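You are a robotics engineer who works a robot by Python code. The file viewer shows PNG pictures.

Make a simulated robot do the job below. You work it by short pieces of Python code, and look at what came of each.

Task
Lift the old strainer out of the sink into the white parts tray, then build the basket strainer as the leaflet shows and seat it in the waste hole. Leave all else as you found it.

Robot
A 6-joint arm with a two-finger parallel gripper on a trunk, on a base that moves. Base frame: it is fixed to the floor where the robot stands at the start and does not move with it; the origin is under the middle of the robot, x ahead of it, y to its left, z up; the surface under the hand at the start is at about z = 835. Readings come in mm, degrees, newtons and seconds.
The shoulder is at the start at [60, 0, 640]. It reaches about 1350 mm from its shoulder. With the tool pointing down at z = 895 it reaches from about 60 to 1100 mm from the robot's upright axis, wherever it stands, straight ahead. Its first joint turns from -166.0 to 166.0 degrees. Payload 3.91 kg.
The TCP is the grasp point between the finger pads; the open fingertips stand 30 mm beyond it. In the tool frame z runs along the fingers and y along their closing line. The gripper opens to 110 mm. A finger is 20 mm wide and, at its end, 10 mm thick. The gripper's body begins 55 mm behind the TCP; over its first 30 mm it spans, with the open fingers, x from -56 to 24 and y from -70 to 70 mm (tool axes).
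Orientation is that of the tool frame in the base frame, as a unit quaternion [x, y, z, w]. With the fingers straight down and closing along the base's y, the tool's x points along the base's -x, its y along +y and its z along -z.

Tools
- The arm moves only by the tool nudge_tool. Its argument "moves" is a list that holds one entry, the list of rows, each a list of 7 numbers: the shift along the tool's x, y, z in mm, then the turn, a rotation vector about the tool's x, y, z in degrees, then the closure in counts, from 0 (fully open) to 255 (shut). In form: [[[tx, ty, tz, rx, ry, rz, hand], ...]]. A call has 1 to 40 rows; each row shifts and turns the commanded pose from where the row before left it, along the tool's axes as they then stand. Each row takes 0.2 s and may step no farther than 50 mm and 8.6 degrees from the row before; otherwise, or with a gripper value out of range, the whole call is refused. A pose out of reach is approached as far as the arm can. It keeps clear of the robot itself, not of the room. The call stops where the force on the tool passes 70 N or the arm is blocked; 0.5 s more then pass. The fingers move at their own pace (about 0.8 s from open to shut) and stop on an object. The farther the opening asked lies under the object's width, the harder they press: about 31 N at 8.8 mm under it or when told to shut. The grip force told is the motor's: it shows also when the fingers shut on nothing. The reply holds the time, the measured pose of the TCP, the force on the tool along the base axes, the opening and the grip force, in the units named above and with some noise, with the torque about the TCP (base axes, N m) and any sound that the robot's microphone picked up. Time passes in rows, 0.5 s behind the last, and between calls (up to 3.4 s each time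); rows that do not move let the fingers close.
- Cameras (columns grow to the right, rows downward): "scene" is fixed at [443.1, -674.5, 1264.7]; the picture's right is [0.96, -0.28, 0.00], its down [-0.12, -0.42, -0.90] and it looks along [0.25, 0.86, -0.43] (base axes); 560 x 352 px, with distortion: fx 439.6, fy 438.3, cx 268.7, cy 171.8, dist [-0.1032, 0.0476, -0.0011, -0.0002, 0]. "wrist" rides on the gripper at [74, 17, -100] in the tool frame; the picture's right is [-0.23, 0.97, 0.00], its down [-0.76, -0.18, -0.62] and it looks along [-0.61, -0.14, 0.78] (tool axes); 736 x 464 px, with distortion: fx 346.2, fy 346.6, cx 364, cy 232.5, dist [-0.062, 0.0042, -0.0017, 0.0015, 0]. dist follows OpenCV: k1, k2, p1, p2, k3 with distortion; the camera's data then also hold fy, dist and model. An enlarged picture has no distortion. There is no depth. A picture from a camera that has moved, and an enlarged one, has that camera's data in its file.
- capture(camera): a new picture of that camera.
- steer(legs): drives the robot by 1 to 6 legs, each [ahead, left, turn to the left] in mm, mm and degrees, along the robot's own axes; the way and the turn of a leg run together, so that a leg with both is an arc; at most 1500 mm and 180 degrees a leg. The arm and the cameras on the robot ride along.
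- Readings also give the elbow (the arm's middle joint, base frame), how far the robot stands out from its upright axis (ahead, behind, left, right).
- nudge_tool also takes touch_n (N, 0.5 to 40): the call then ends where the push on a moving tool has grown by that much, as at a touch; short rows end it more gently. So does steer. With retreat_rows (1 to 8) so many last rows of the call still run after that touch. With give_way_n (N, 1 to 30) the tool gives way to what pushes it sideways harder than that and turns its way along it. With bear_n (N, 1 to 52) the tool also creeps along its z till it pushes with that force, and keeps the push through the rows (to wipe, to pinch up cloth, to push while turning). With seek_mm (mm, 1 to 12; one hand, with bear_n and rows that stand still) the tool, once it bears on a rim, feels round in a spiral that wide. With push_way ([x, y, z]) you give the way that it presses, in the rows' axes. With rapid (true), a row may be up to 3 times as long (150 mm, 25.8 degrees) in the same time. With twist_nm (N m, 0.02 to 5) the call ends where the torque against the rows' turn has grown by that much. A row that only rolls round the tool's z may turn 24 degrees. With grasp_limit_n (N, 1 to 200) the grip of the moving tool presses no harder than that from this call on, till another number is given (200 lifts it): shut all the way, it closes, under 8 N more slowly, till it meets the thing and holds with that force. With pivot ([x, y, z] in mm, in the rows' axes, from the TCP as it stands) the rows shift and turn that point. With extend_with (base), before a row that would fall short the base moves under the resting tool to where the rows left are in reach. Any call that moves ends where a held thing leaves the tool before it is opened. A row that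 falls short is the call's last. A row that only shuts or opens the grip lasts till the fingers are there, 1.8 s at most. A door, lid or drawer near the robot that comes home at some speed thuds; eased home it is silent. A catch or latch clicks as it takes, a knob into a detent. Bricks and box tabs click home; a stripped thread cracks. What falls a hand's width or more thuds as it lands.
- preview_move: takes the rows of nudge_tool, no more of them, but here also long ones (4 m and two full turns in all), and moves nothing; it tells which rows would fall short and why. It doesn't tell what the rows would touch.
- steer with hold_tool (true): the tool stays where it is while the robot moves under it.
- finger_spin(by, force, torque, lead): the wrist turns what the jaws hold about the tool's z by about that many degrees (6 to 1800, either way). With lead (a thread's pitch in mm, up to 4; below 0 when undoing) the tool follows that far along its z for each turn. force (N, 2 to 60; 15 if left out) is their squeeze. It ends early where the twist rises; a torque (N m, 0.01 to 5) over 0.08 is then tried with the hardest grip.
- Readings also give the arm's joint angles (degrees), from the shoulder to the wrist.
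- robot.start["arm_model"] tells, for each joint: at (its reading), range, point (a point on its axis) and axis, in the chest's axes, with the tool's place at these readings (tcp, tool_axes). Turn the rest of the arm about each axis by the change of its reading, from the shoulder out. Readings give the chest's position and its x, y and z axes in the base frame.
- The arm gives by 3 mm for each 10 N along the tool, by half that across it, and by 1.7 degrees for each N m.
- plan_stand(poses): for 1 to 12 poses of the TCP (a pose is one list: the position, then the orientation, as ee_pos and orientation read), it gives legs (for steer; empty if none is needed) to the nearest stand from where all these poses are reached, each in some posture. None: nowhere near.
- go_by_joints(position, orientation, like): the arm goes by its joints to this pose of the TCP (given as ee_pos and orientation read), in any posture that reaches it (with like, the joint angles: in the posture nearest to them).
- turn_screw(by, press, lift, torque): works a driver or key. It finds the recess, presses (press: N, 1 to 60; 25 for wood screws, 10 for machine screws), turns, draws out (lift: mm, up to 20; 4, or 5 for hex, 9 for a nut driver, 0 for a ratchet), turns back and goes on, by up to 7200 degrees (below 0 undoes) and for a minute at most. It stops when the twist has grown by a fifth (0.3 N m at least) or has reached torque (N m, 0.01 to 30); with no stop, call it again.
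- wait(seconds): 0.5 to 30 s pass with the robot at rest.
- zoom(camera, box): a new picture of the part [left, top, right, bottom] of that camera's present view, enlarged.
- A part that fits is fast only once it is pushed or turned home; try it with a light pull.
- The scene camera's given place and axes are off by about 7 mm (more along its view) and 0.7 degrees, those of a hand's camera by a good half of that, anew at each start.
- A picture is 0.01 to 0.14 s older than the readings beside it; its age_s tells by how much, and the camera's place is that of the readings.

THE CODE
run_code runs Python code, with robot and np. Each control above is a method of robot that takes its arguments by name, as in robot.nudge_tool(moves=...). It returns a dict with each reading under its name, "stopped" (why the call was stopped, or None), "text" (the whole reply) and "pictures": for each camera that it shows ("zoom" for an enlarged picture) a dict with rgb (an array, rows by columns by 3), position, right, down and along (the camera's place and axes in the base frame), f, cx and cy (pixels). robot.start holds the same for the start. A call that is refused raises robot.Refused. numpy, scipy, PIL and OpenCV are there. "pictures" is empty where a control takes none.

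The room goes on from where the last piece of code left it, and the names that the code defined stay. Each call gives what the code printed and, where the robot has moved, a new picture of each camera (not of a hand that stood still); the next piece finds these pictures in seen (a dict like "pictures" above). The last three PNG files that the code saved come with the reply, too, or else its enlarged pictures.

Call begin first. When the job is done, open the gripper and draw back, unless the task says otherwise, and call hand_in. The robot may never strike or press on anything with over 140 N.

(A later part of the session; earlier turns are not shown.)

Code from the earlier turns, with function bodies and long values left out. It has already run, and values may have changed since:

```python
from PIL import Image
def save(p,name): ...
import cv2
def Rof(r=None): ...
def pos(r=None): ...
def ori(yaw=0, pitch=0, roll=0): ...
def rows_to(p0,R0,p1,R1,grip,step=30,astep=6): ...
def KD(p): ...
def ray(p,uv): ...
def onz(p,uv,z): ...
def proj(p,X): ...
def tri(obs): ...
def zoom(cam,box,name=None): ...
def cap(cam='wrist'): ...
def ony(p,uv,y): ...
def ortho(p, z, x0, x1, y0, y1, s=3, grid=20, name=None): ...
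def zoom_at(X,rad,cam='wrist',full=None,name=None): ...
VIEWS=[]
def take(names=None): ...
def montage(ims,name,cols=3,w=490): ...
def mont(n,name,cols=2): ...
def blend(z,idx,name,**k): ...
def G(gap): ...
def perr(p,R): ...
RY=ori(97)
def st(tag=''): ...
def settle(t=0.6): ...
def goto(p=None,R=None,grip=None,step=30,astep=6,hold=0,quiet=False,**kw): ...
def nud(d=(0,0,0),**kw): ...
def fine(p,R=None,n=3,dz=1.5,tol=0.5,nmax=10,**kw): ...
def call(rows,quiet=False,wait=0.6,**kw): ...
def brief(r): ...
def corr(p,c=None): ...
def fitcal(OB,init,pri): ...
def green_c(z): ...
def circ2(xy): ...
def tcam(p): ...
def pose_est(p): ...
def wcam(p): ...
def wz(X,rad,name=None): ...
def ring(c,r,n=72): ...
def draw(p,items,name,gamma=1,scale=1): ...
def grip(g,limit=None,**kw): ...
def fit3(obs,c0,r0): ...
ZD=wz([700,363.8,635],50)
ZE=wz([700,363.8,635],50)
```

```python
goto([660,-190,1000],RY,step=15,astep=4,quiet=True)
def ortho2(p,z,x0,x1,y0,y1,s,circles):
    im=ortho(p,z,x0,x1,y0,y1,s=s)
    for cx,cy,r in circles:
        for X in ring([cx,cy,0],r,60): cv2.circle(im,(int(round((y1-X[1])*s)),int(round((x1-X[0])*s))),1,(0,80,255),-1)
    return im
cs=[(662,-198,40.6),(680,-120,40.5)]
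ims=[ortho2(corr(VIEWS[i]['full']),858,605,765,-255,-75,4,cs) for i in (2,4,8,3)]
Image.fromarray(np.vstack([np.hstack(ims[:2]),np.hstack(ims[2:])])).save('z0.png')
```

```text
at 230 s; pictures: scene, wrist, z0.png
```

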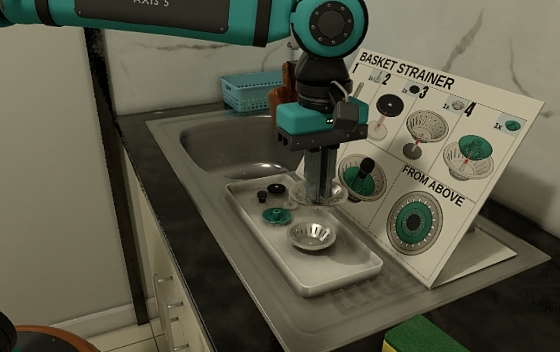

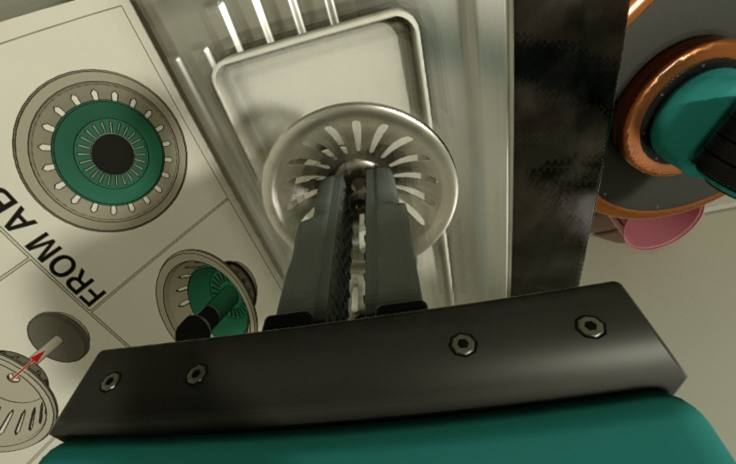

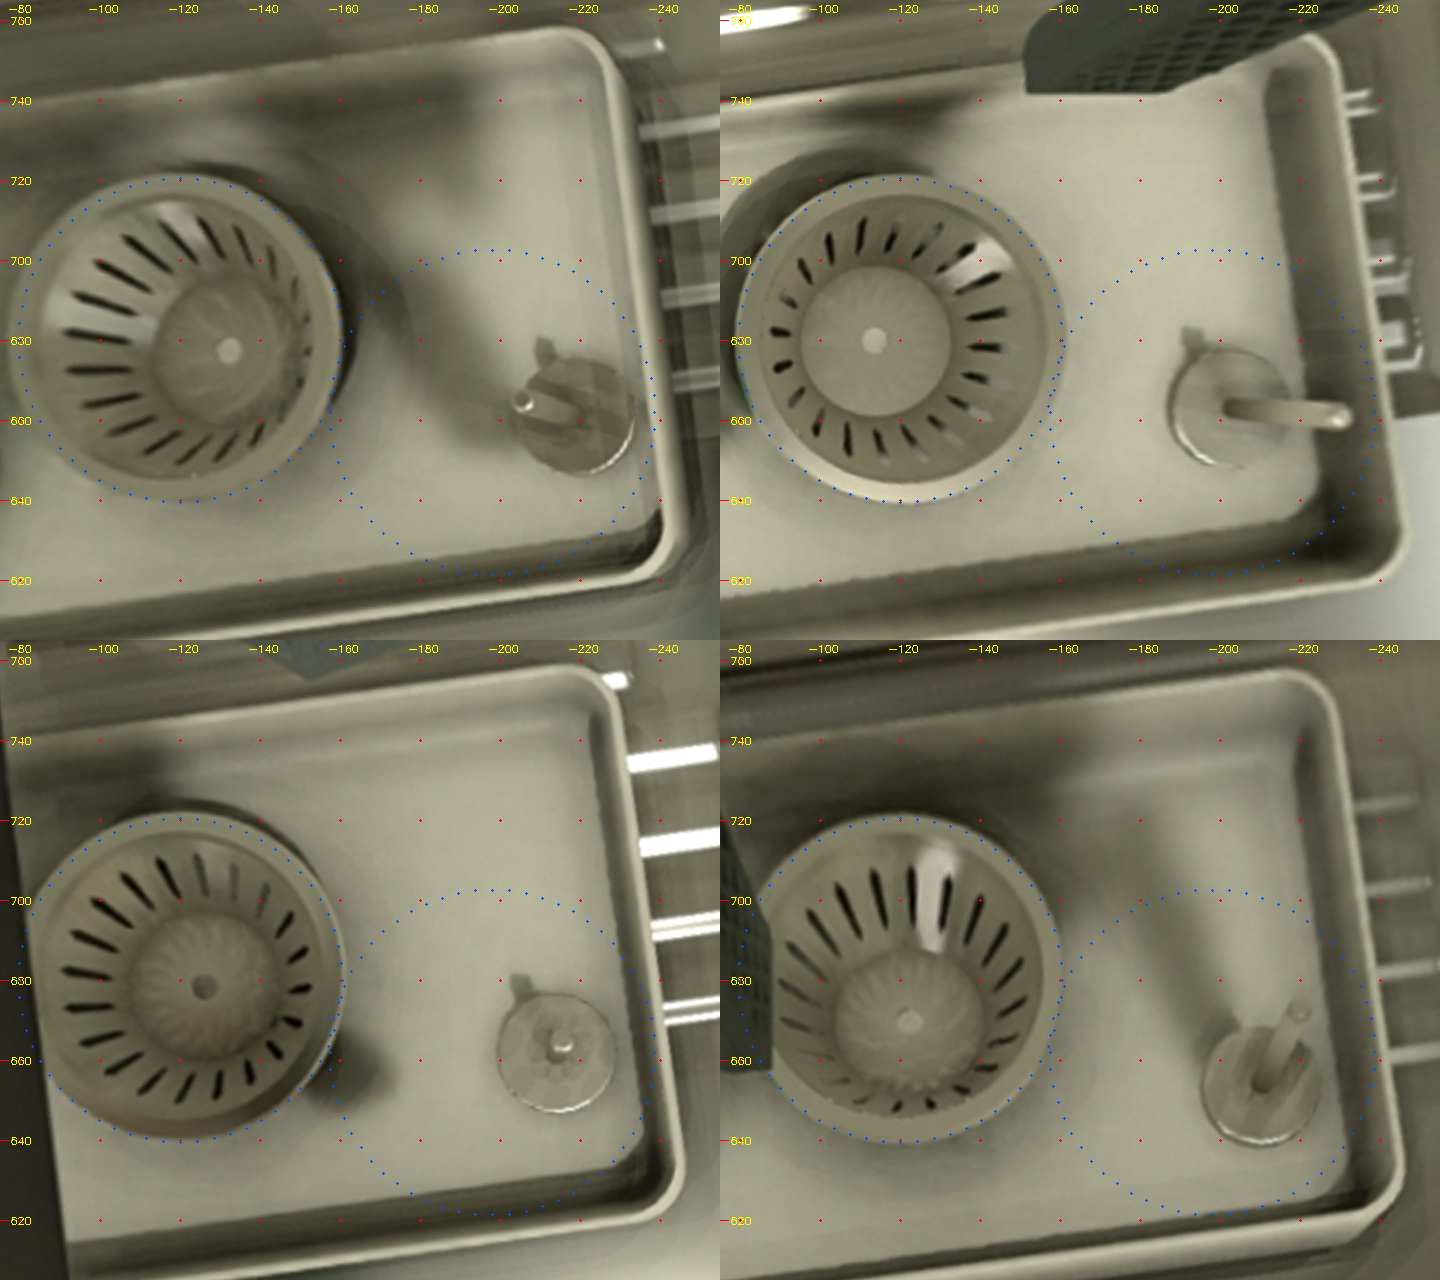

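```python
goto([661,-199,915],step=15)
z=zoom('wrist',[200,80,520,282]); q=tcam(z); draw(q,[ring([0,0,23],40.6,60)],'z0.png',scale=2)
```

```text
pos [ 661.6 -199.   915.1] ypr [96.97  0.08  0.09] F [-0.4, 0.1, -0.7] gap 8.7 gf 23.0  ['mean force: [0.3, 0.07, -0.54]']
at 232 s; pictures: scene, wrist, z0.png
```

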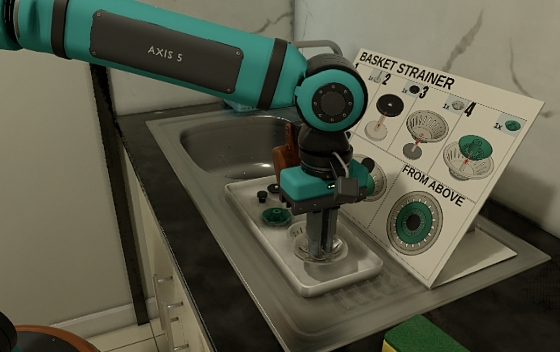

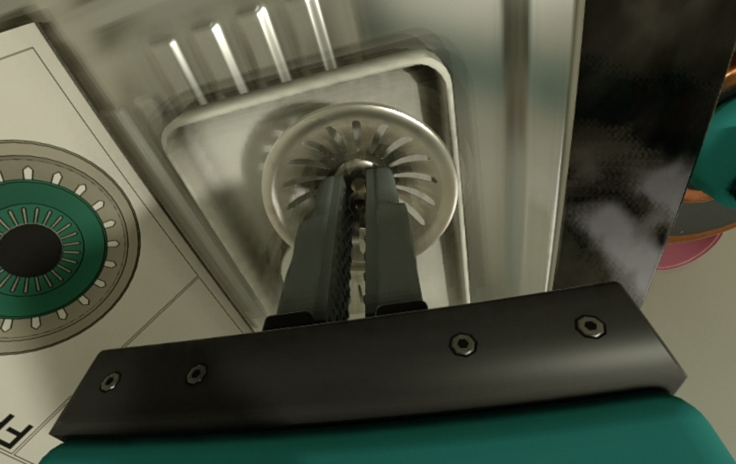

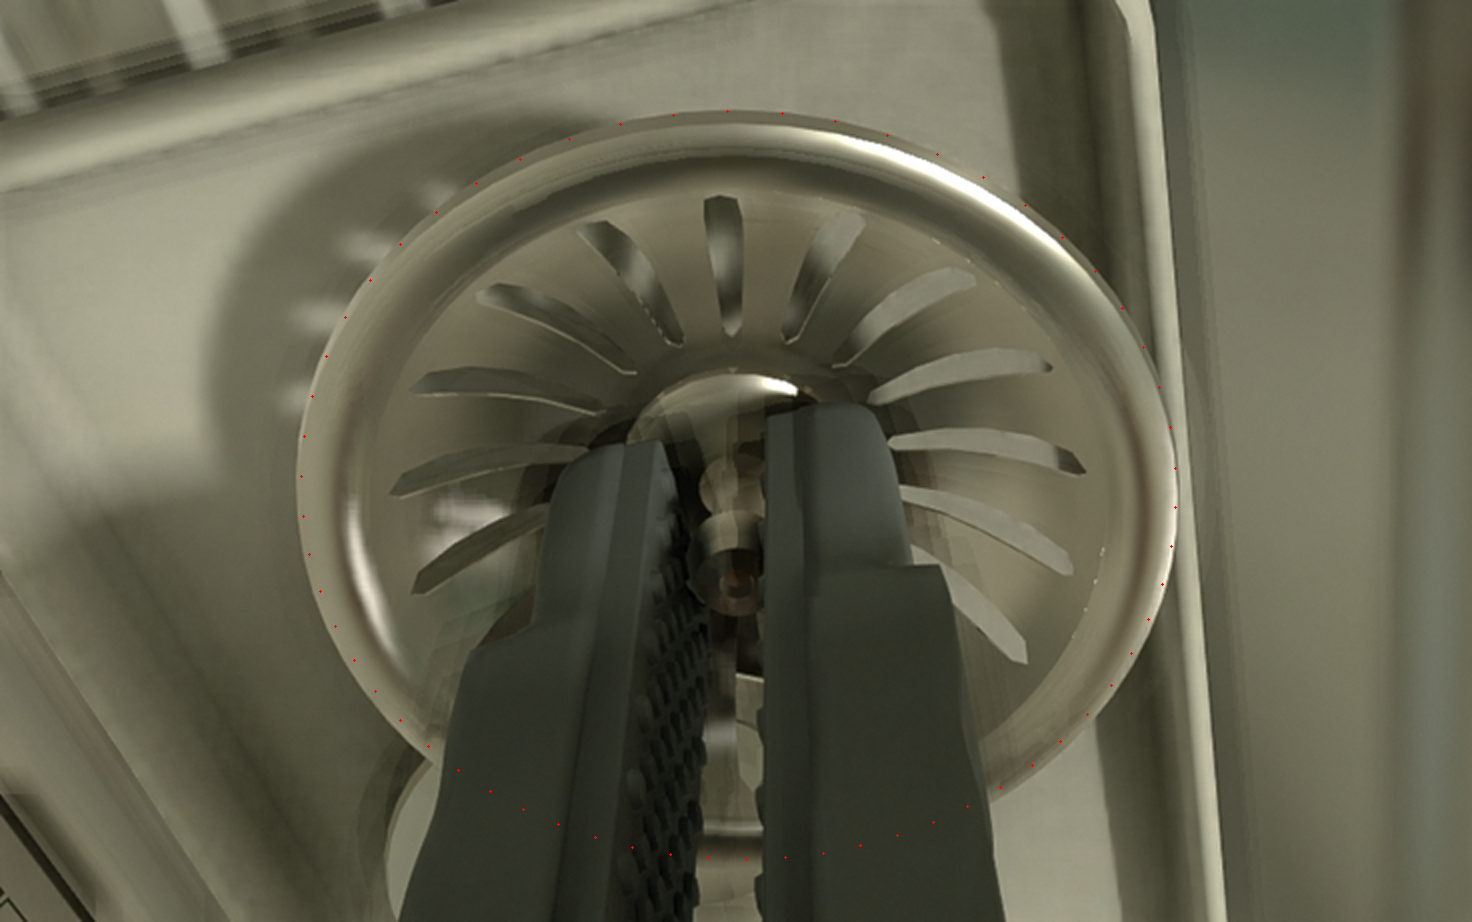

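```python
goto([661,-200.5,892],step=6,quiet=True,touch_n=3)
goto([661,-200.5,872],step=1,touch_n=2)
zs=zoom_at([668,-175,855],75,cam='scene',name='z1.png')
z=zoom('wrist',[200,60,520,262],'z0.png')
```

```text
pos [ 661.6 -200.8  882.4] ypr [96.97 -0.01  0.16] F [-0.1, 0.7, 1.7] gap 8.2 gf 22.6 STOP stopped in row 11: the force on the tool changed by as much as was asked; the commanded po ['mean force: [0.36, 0.61, 1.35]']
at 237 s; pictures: scene, wrist, z1.png, z0.png
```

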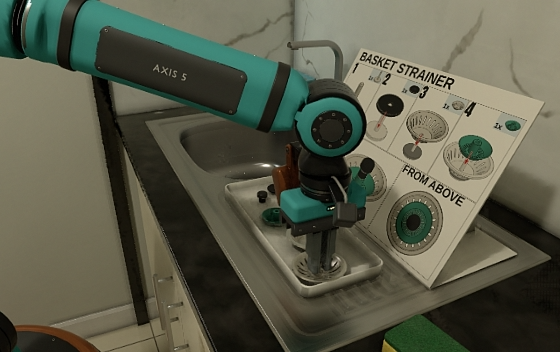

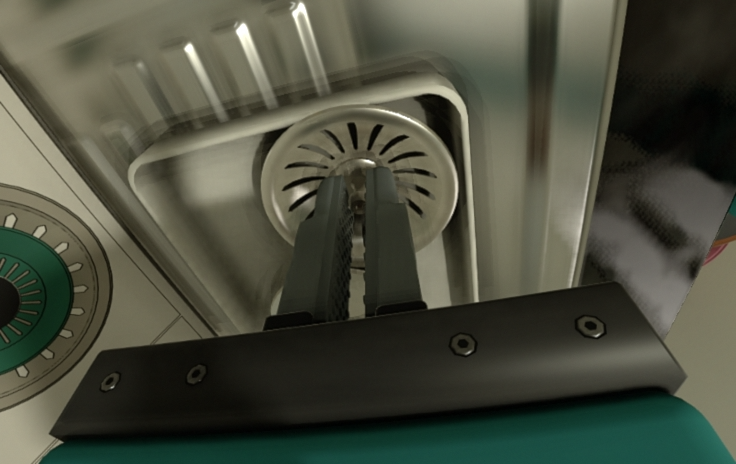

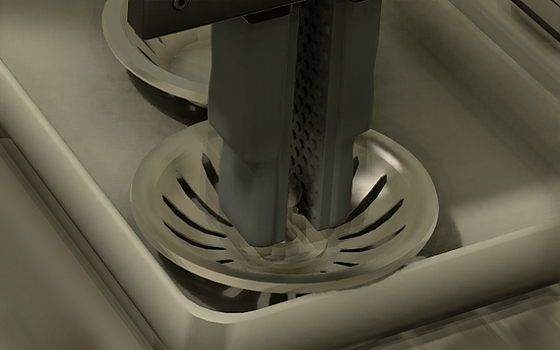

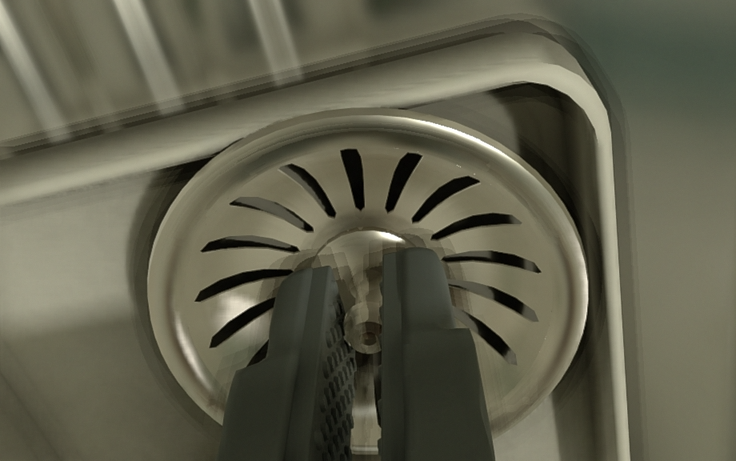

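```python
goto([661,-192,882.5],step=1,touch_n=3)
goto([661,-193,870],step=1,touch_n=2)
zs=zoom_at([668,-165,855],75,cam='scene',name='z1.png')
z=zoom('wrist',[200,60,520,262],'z0.png')
```

```text
pos [ 661.7 -193.2  884.1] ypr [96.97 -0.01  0.16] F [-0.1, 0.1, -0.6] gap 8.2 gf 22.9  ['mean force: [-0.07, -0.36, -0.16]']
pos [ 661.8 -192.5  882.7] ypr [96.81 -0.16 -0.01] F [0.2, -0.4, -1.0] gap 8.1 gf 23.9 STOP stopped in row 4: the force on the tool changed by as much as was asked; the commanded pos ['mean force: [0.02, 0.0, -0.87]']
at 242 s; pictures: scene, wrist, z1.png, z0.png
```

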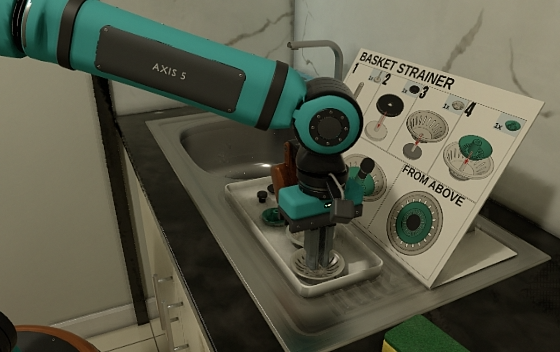

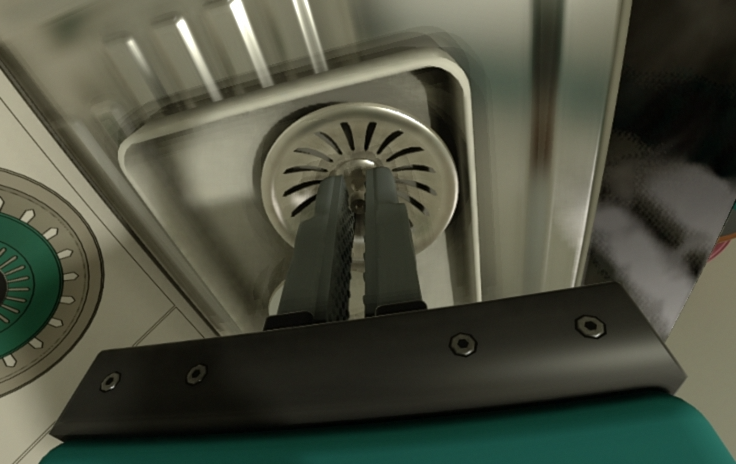

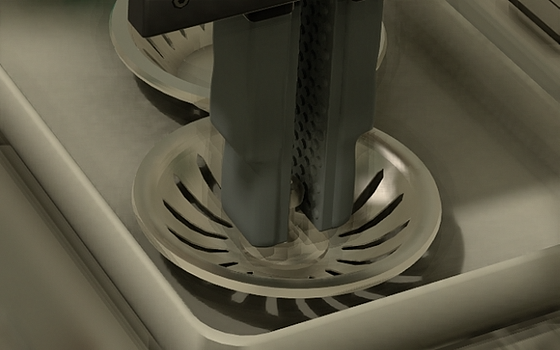

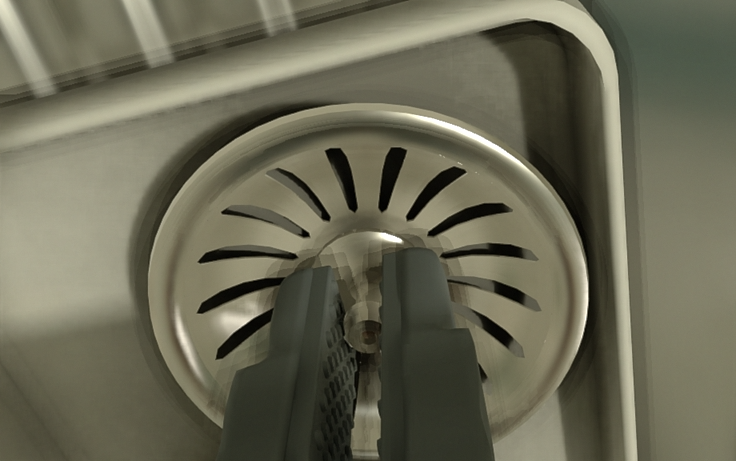

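```python
goto([661,-193,876],step=0.7,touch_n=4)
grip(G(20))
nud((0,0,45),step=8,quiet=True)
goto([665,-170,965],grip=0,quiet=True)
z=wz([668,-160,855],85,'z0.png')
zs=zoom_at([668,-160,855],80,cam='scene',name='z1.png')
```

```text
pos [ 662.1 -192.5  882.5] ypr [96.97 -0.09  0.08] F [1.1, -0.8, 0.7] gap 8.1 gf 23.6 STOP stopped in row 6: the force on the tool changed by as much as was asked; the commanded pos ['mean force: [0.05, -0.85, 1.29]']
pos [ 662.1 -192.8  882.2] ypr [96.97 -0.17  0.15] F [0.5, 0.4, 0.8] gap 20.3 gf 0.1  ['mean force: [-0.3, -0.47, 0.73]', 'mean force: [-0.08, 0.27, -0.2]']
at 249 s; pictures: scene, wrist, z0.png, z1.png
```

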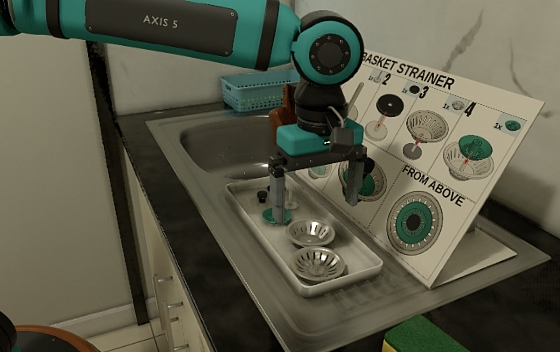

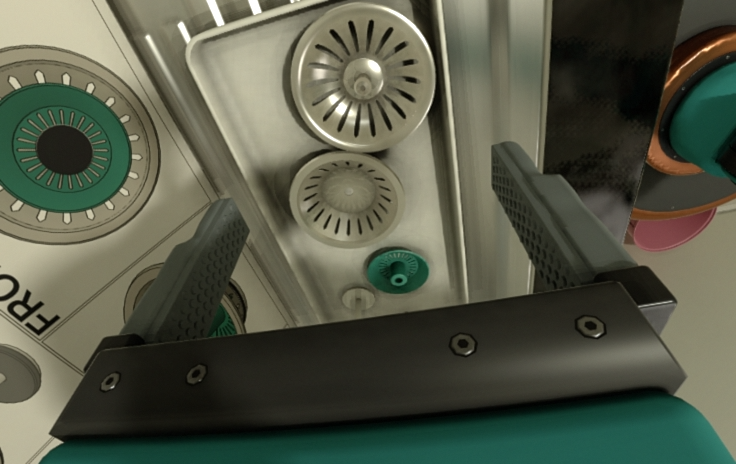

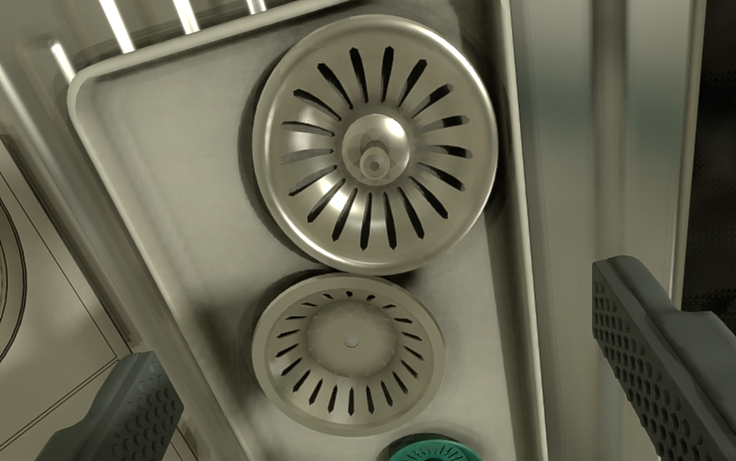

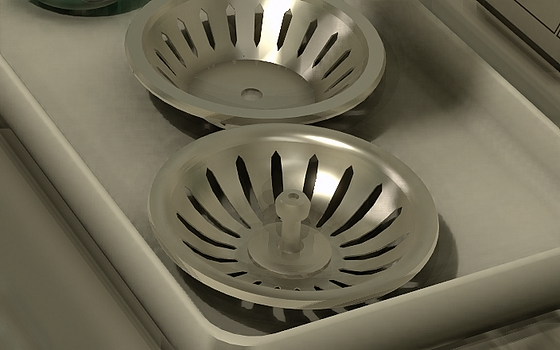

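```python
goto([678,67,930],grip=G(44),quiet=True)
ZS=wz([678.3,67,850],32); 
def dark_contour(z,seed,th=60):
    g=z['rgb'].astype(int).sum(2)/3; m=(g<th).astype(np.uint8)
    n,l=cv2.connectedComponents(m); m=(l==l[int(seed[1]),int(seed[0])]).astype(np.uint8)
    cs,_=cv2.findContours(m,cv2.RETR_EXTERNAL,cv2.CHAIN_APPROX_NONE); return max(cs,key=cv2.contourArea).reshape(-1,2).astype(float)
draw(ZS,[ring([678.3,67,851],18.3),ring([678.3,67,847.5],18.3)],'z0.png',gamma=0.6,scale=2)
cs=[(678.3,67,18.3),(641,39.5,10),(687.5,8.5,40.5)]
ims=[ortho2(corr(VIEWS[i]['full']),zz,600,740,-60,115,4,cs) for zz in (857.5,840) for i in (5,10)]
Image.fromarray(np.vstack([np.hstack(ims[:2]),np.hstack(ims[2:])])).save('z1.png')
```

```text
at 253 s; pictures: scene, wrist, z0.png, z1.png
```

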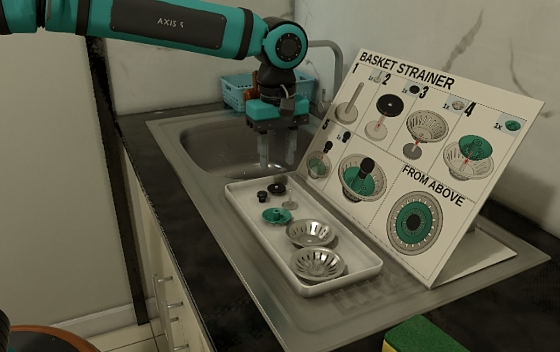

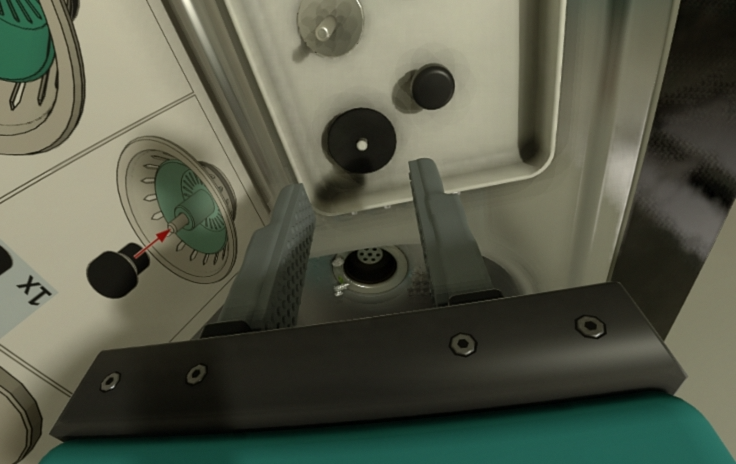

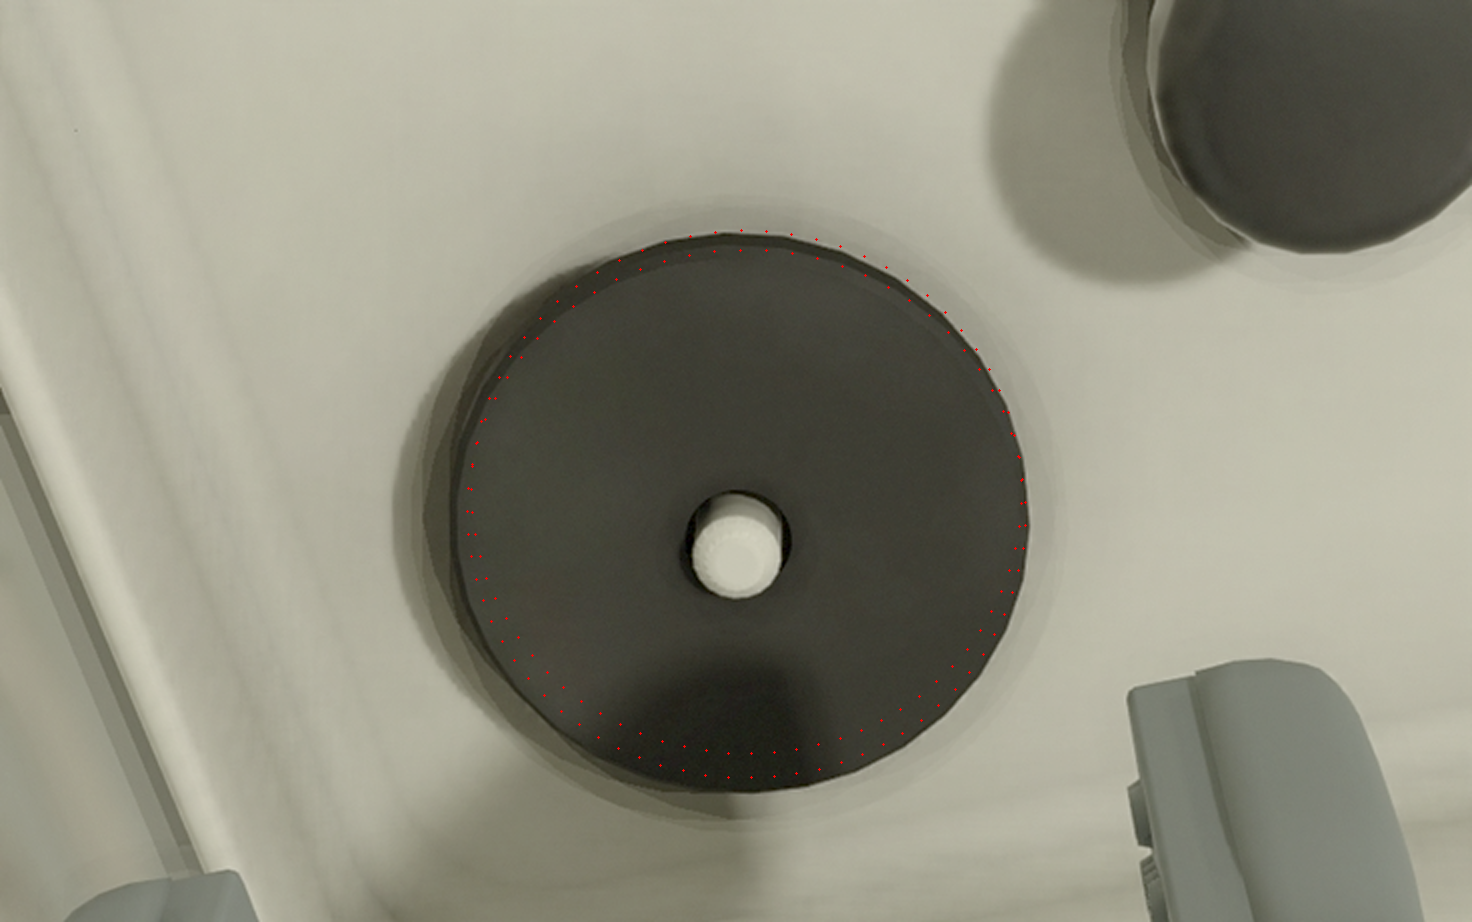

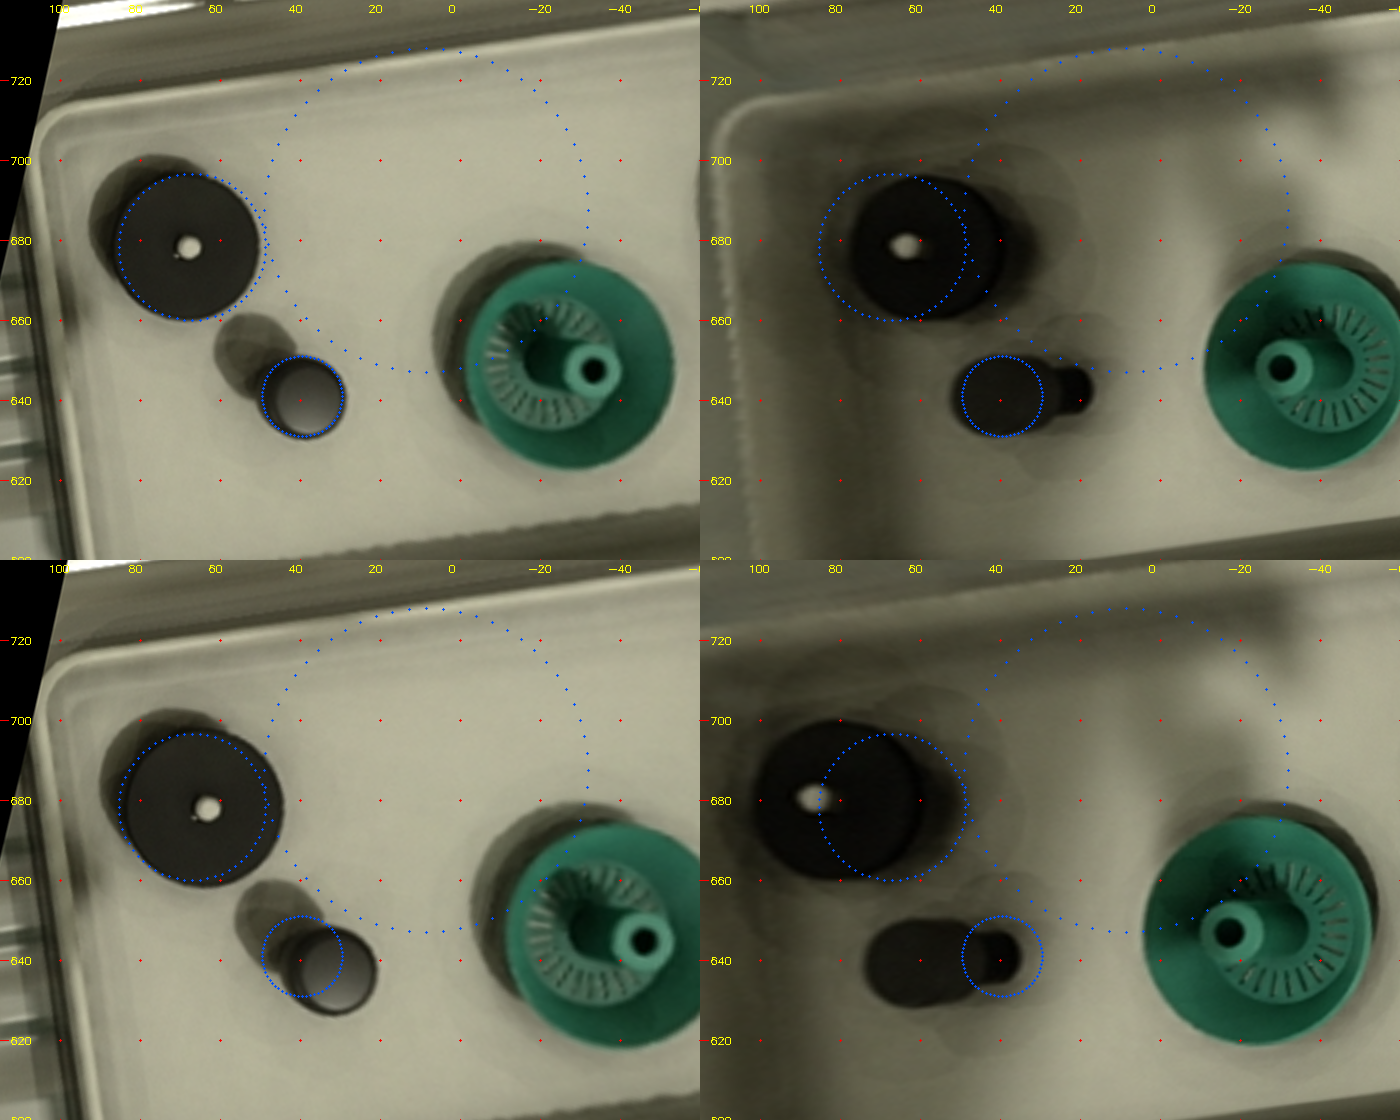

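```python
X=onz(ZS,(737/2,567/2),855.1); print(X)
c=(X[:2]+np.array([678.3,67]))/2
goto([c[0],c[1],895],step=8,quiet=True,touch_n=3)
goto([c[0],c[1],876],step=2,touch_n=2.5)
z=wz([678.3,67,850],36); draw(z,[],'z0.png',gamma=0.6)
print(z['t'])
```

```text
[678.9   67.73 855.1 ]
pos [676.8  66.  874.9] ypr [96.81 -0.09  0.08] F [-0.4, 0.1, 0.3] gap 43.8 gf 0.0  ['mean force: [-0.06, 0.15, -0.04]']
[676.81  66.27 875.19]
at 259 s; pictures: scene, wrist, z0.png
```

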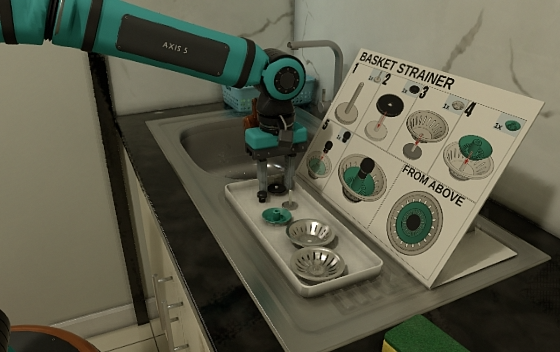

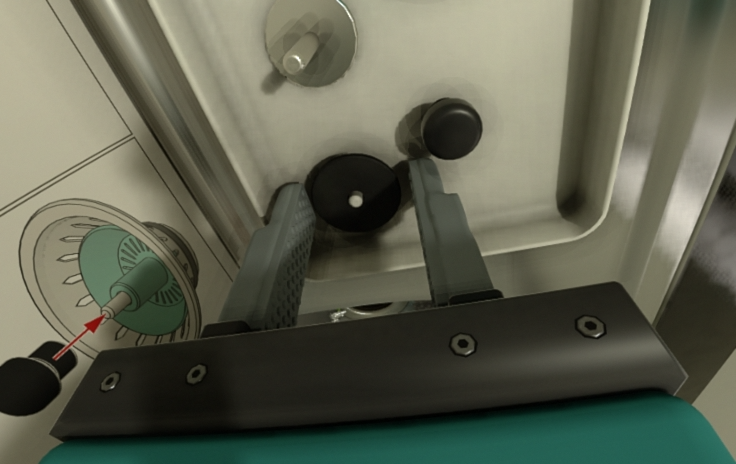

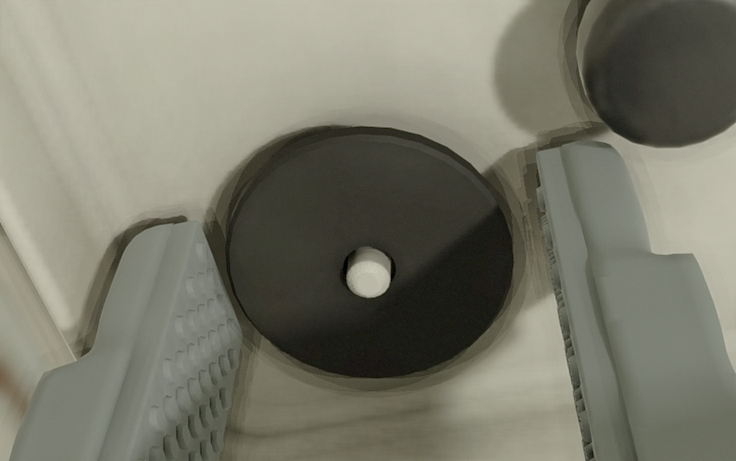

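```python
X=onz(z,(369,279),855.1); d=X-z['t']; print('peg rel',d, z['R'].inv().apply(d))
nud((d[0]*0.8,d[1]*0.8,0.5))
grip(255,12); ZSEAL=pos()[2]
nud((0,0,12),step=1.5,touch_n=5)
nud((0,0,35),step=10)
HS=tcam(zoom('wrist',[290,145,426,231])); draw(HS,[],'z0.png',gamma=0.5,scale=2)
```

```text
peg rel [  1.38  -1.26 -20.09] [ 1.44 -1.27 20.08]
pos [678.3  66.  876.8] ypr [96.81 -0.09  0.08] F [0.7, -0.8, -0.2] gap 43.8 gf 0.0  ['mean force: [-0.08, -0.28, -0.12]']
pos [678.9  65.7 876.5] ypr [96.81 -0.1   0.4 ] F [0.0, 0.6, 0.6] gap 37.3 gf 11.7  ['mean force: [0.17, 0.06, 0.25]', 'mean force: [-0.61, 0.13, 0.13]']
pos [679.6  64.9 888.3] ypr [96.81 -0.1   0.4 ] F [-0.2, 0.2, 0.2] gap 37.3 gf 10.6  ['mean force: [0.31, 0.16, -0.15]']
pos [679.1  66.3 921.2] ypr [96.81 -0.1   0.4 ] F [-0.3, -0.2, -0.2] gap 37.3 gf 11.9  ['mean force: [-0.03, -0.07, 0.17]']
at 266 s; pictures: scene, wrist, z0.png
```

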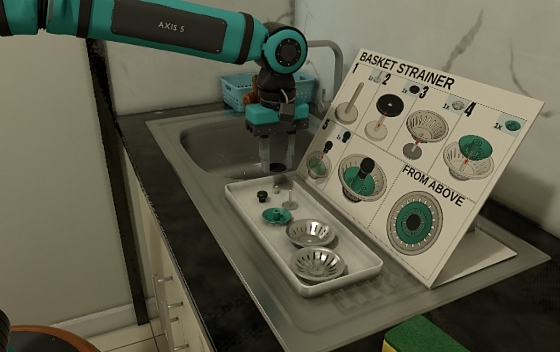

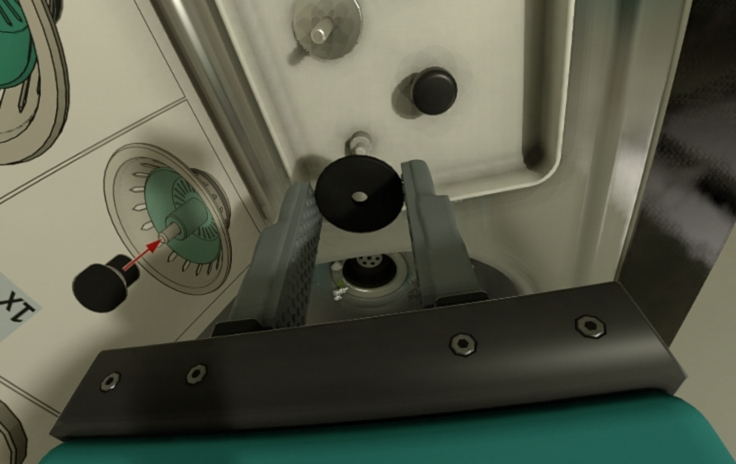

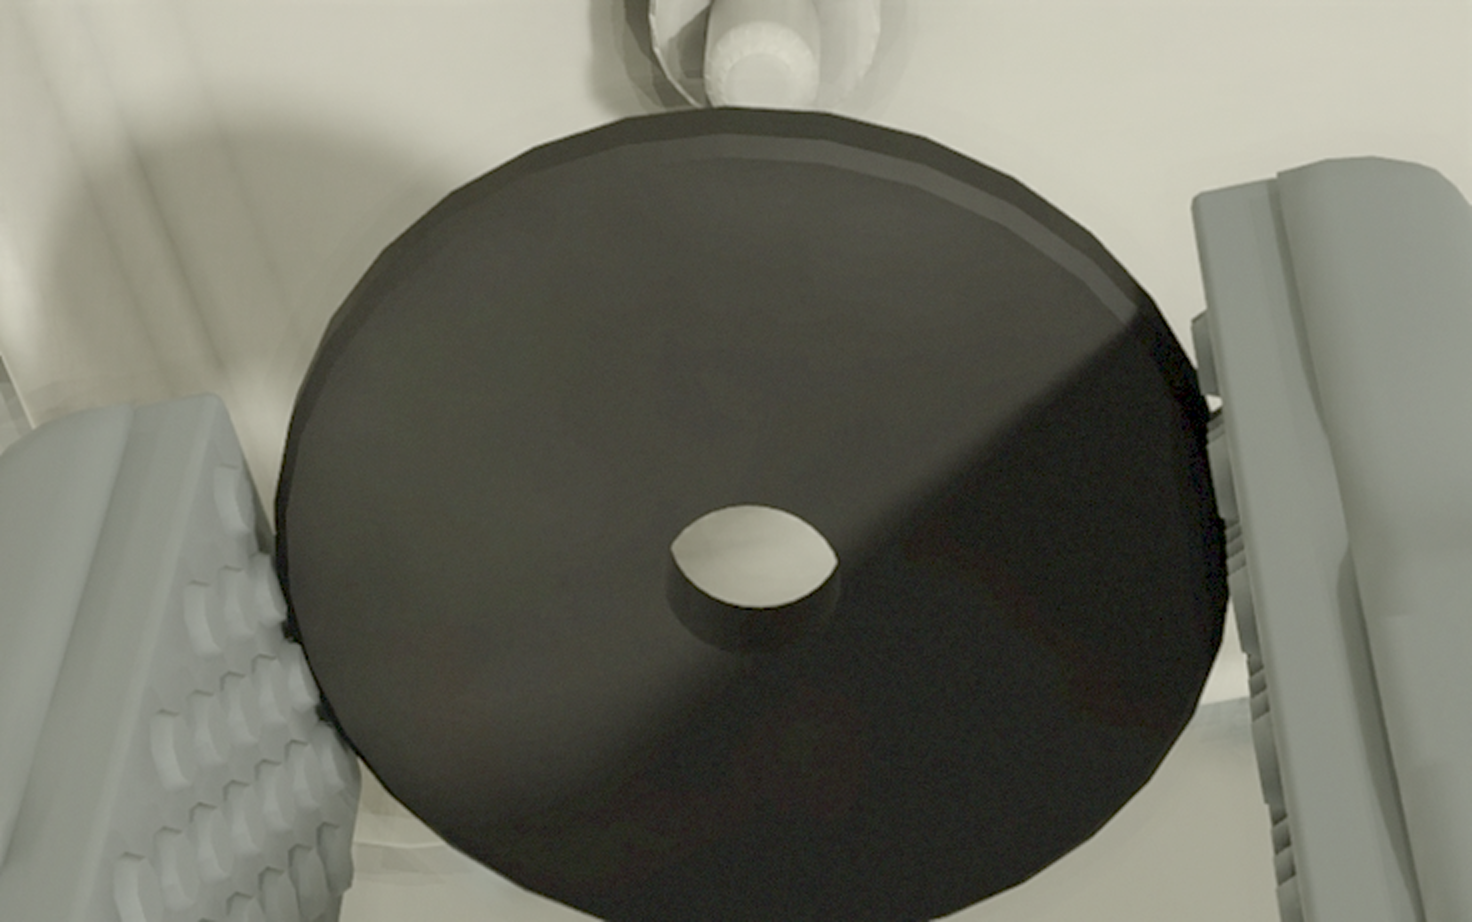

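```python
hs_top=onz(HS,(754/2,578/2),25.5); hs_bot=onz(HS,(755/2,534/2),29); print(hs_top,hs_bot)
print('hole dia',np.linalg.norm(onz(HS,(668/2,578/2),25.5)-onz(HS,(841/2,578/2),25.5)))
goto([687.5,8,950],step=15,quiet=True)
PV=[]
for i in range(4):
    goto([687.5,8+(30 if i%2 else 0),950-10*(i%2)],step=15,quiet=True)
    PV.append(wz([687.5,8,876.8],12))
def crops(lst,Xs,name,h=60,s=3):
    ims=[];offs=[]
    for z,X in zip(lst,Xs):
        uv=proj(z,X)[0]; u0,v0=int(uv[0])-h,int(uv[1])-h
        im=np.array(Image.fromarray(z['rgb']).crop((u0,v0,u0+2*h,v0+2*h)).resize((2*h*s,2*h*s),Image.BICUBIC)); ims.append(im); offs.append((u0,v0))
    Image.fromarray(np.hstack(ims)).save(name)
    return lambda i,u,v:((u-i*2*h*s+0.5)/s-0.5+offs[i][0],(v+0.5)/s-0.5+offs[i][1])
back=crops(PV,[[687.5,8,876.8]]*4,'z0.png')
```

```text
[-1.16 -0.39 25.5 ] [-1.28 -0.43 29.  ]
hole dia 6.94760440069169
at 274 s; pictures: scene, wrist, z0.png
```

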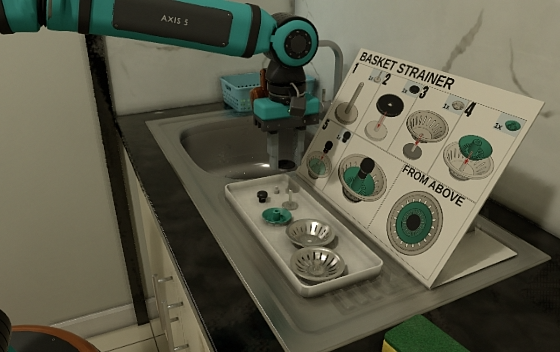

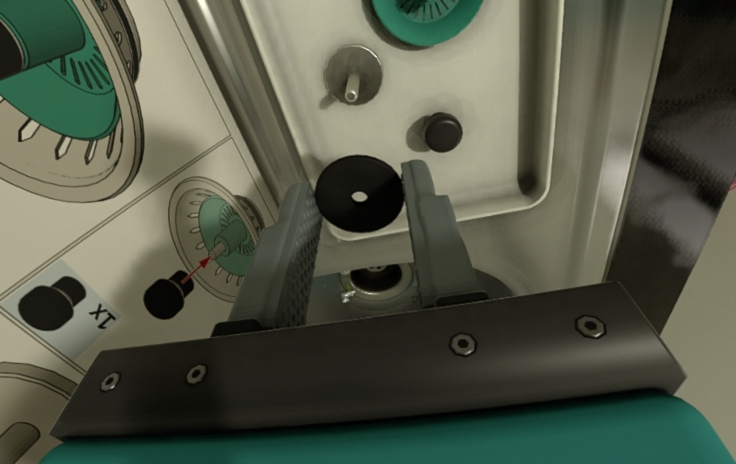

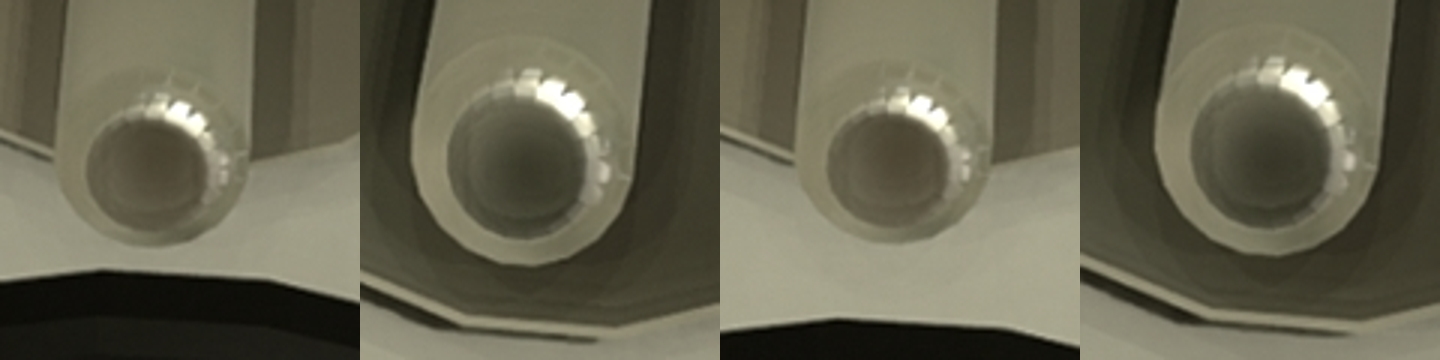

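```python
pk=[(153,174),(522,166),(894,170),(1266,155)]
Xs=np.array([onz(z,back(i,*pk[i]),876.8) for i,z in enumerate(PV)]); print(Xs,Xs.mean(0))
print(tri([(z,back(i,*pk[i])) for i,z in enumerate(PV)]))
PIN=Xs.mean(0)
def over(h,X,gapz):
    # TCP place that puts the tool point h at gapz above X
    return X+[0,0,gapz]-Rof().apply(h)
goto([688,8,935],step=15,quiet=True)
T=over(hs_bot,PIN,3); goto(T+[0,0,5],step=8,quiet=True); goto(T,step=2,touch_n=2)
z=wcam(zoom('wrist',[290,118,426,204])); z2=wcam(zoom('wrist',[298,158,420,235]))
print('hole rel pin',z['t']+z['R'].apply(hs_bot)-PIN)
draw(z2,[ring(PIN,2,16),ring(PIN-[0,0,2],3,24)],'z0.png',gamma=0.6,scale=2)
draw(z,[ring([*PIN[:2],839.5],16,48),ring([*PIN[:2],842.3],16,48)],'z1.png',gamma=0.7,scale=2)
```

```text
[[688.32   7.59 876.8 ]
 [687.99   7.53 876.8 ]
 [687.68   7.58 876.8 ]
 [687.3    7.32 876.8 ]] [687.82   7.5  876.8 ]
(array([687.77,   7.18, 877.64]), [0.49923701559150374, 0.1869019689889647, 0.14263903799527924, 0.5322908539386422])
pos [688.4   5.7 909.5] ypr [96.89 -0.1   0.24] F [-0.9, 0.8, -0.7] gap 37.3 gf 11.3  ['mean force: [-0.29, -0.09, 0.04]']
hole rel pin [ 0.53 -0.24  3.39]
at 279 s; pictures: scene, wrist, z0.png, z1.png
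```

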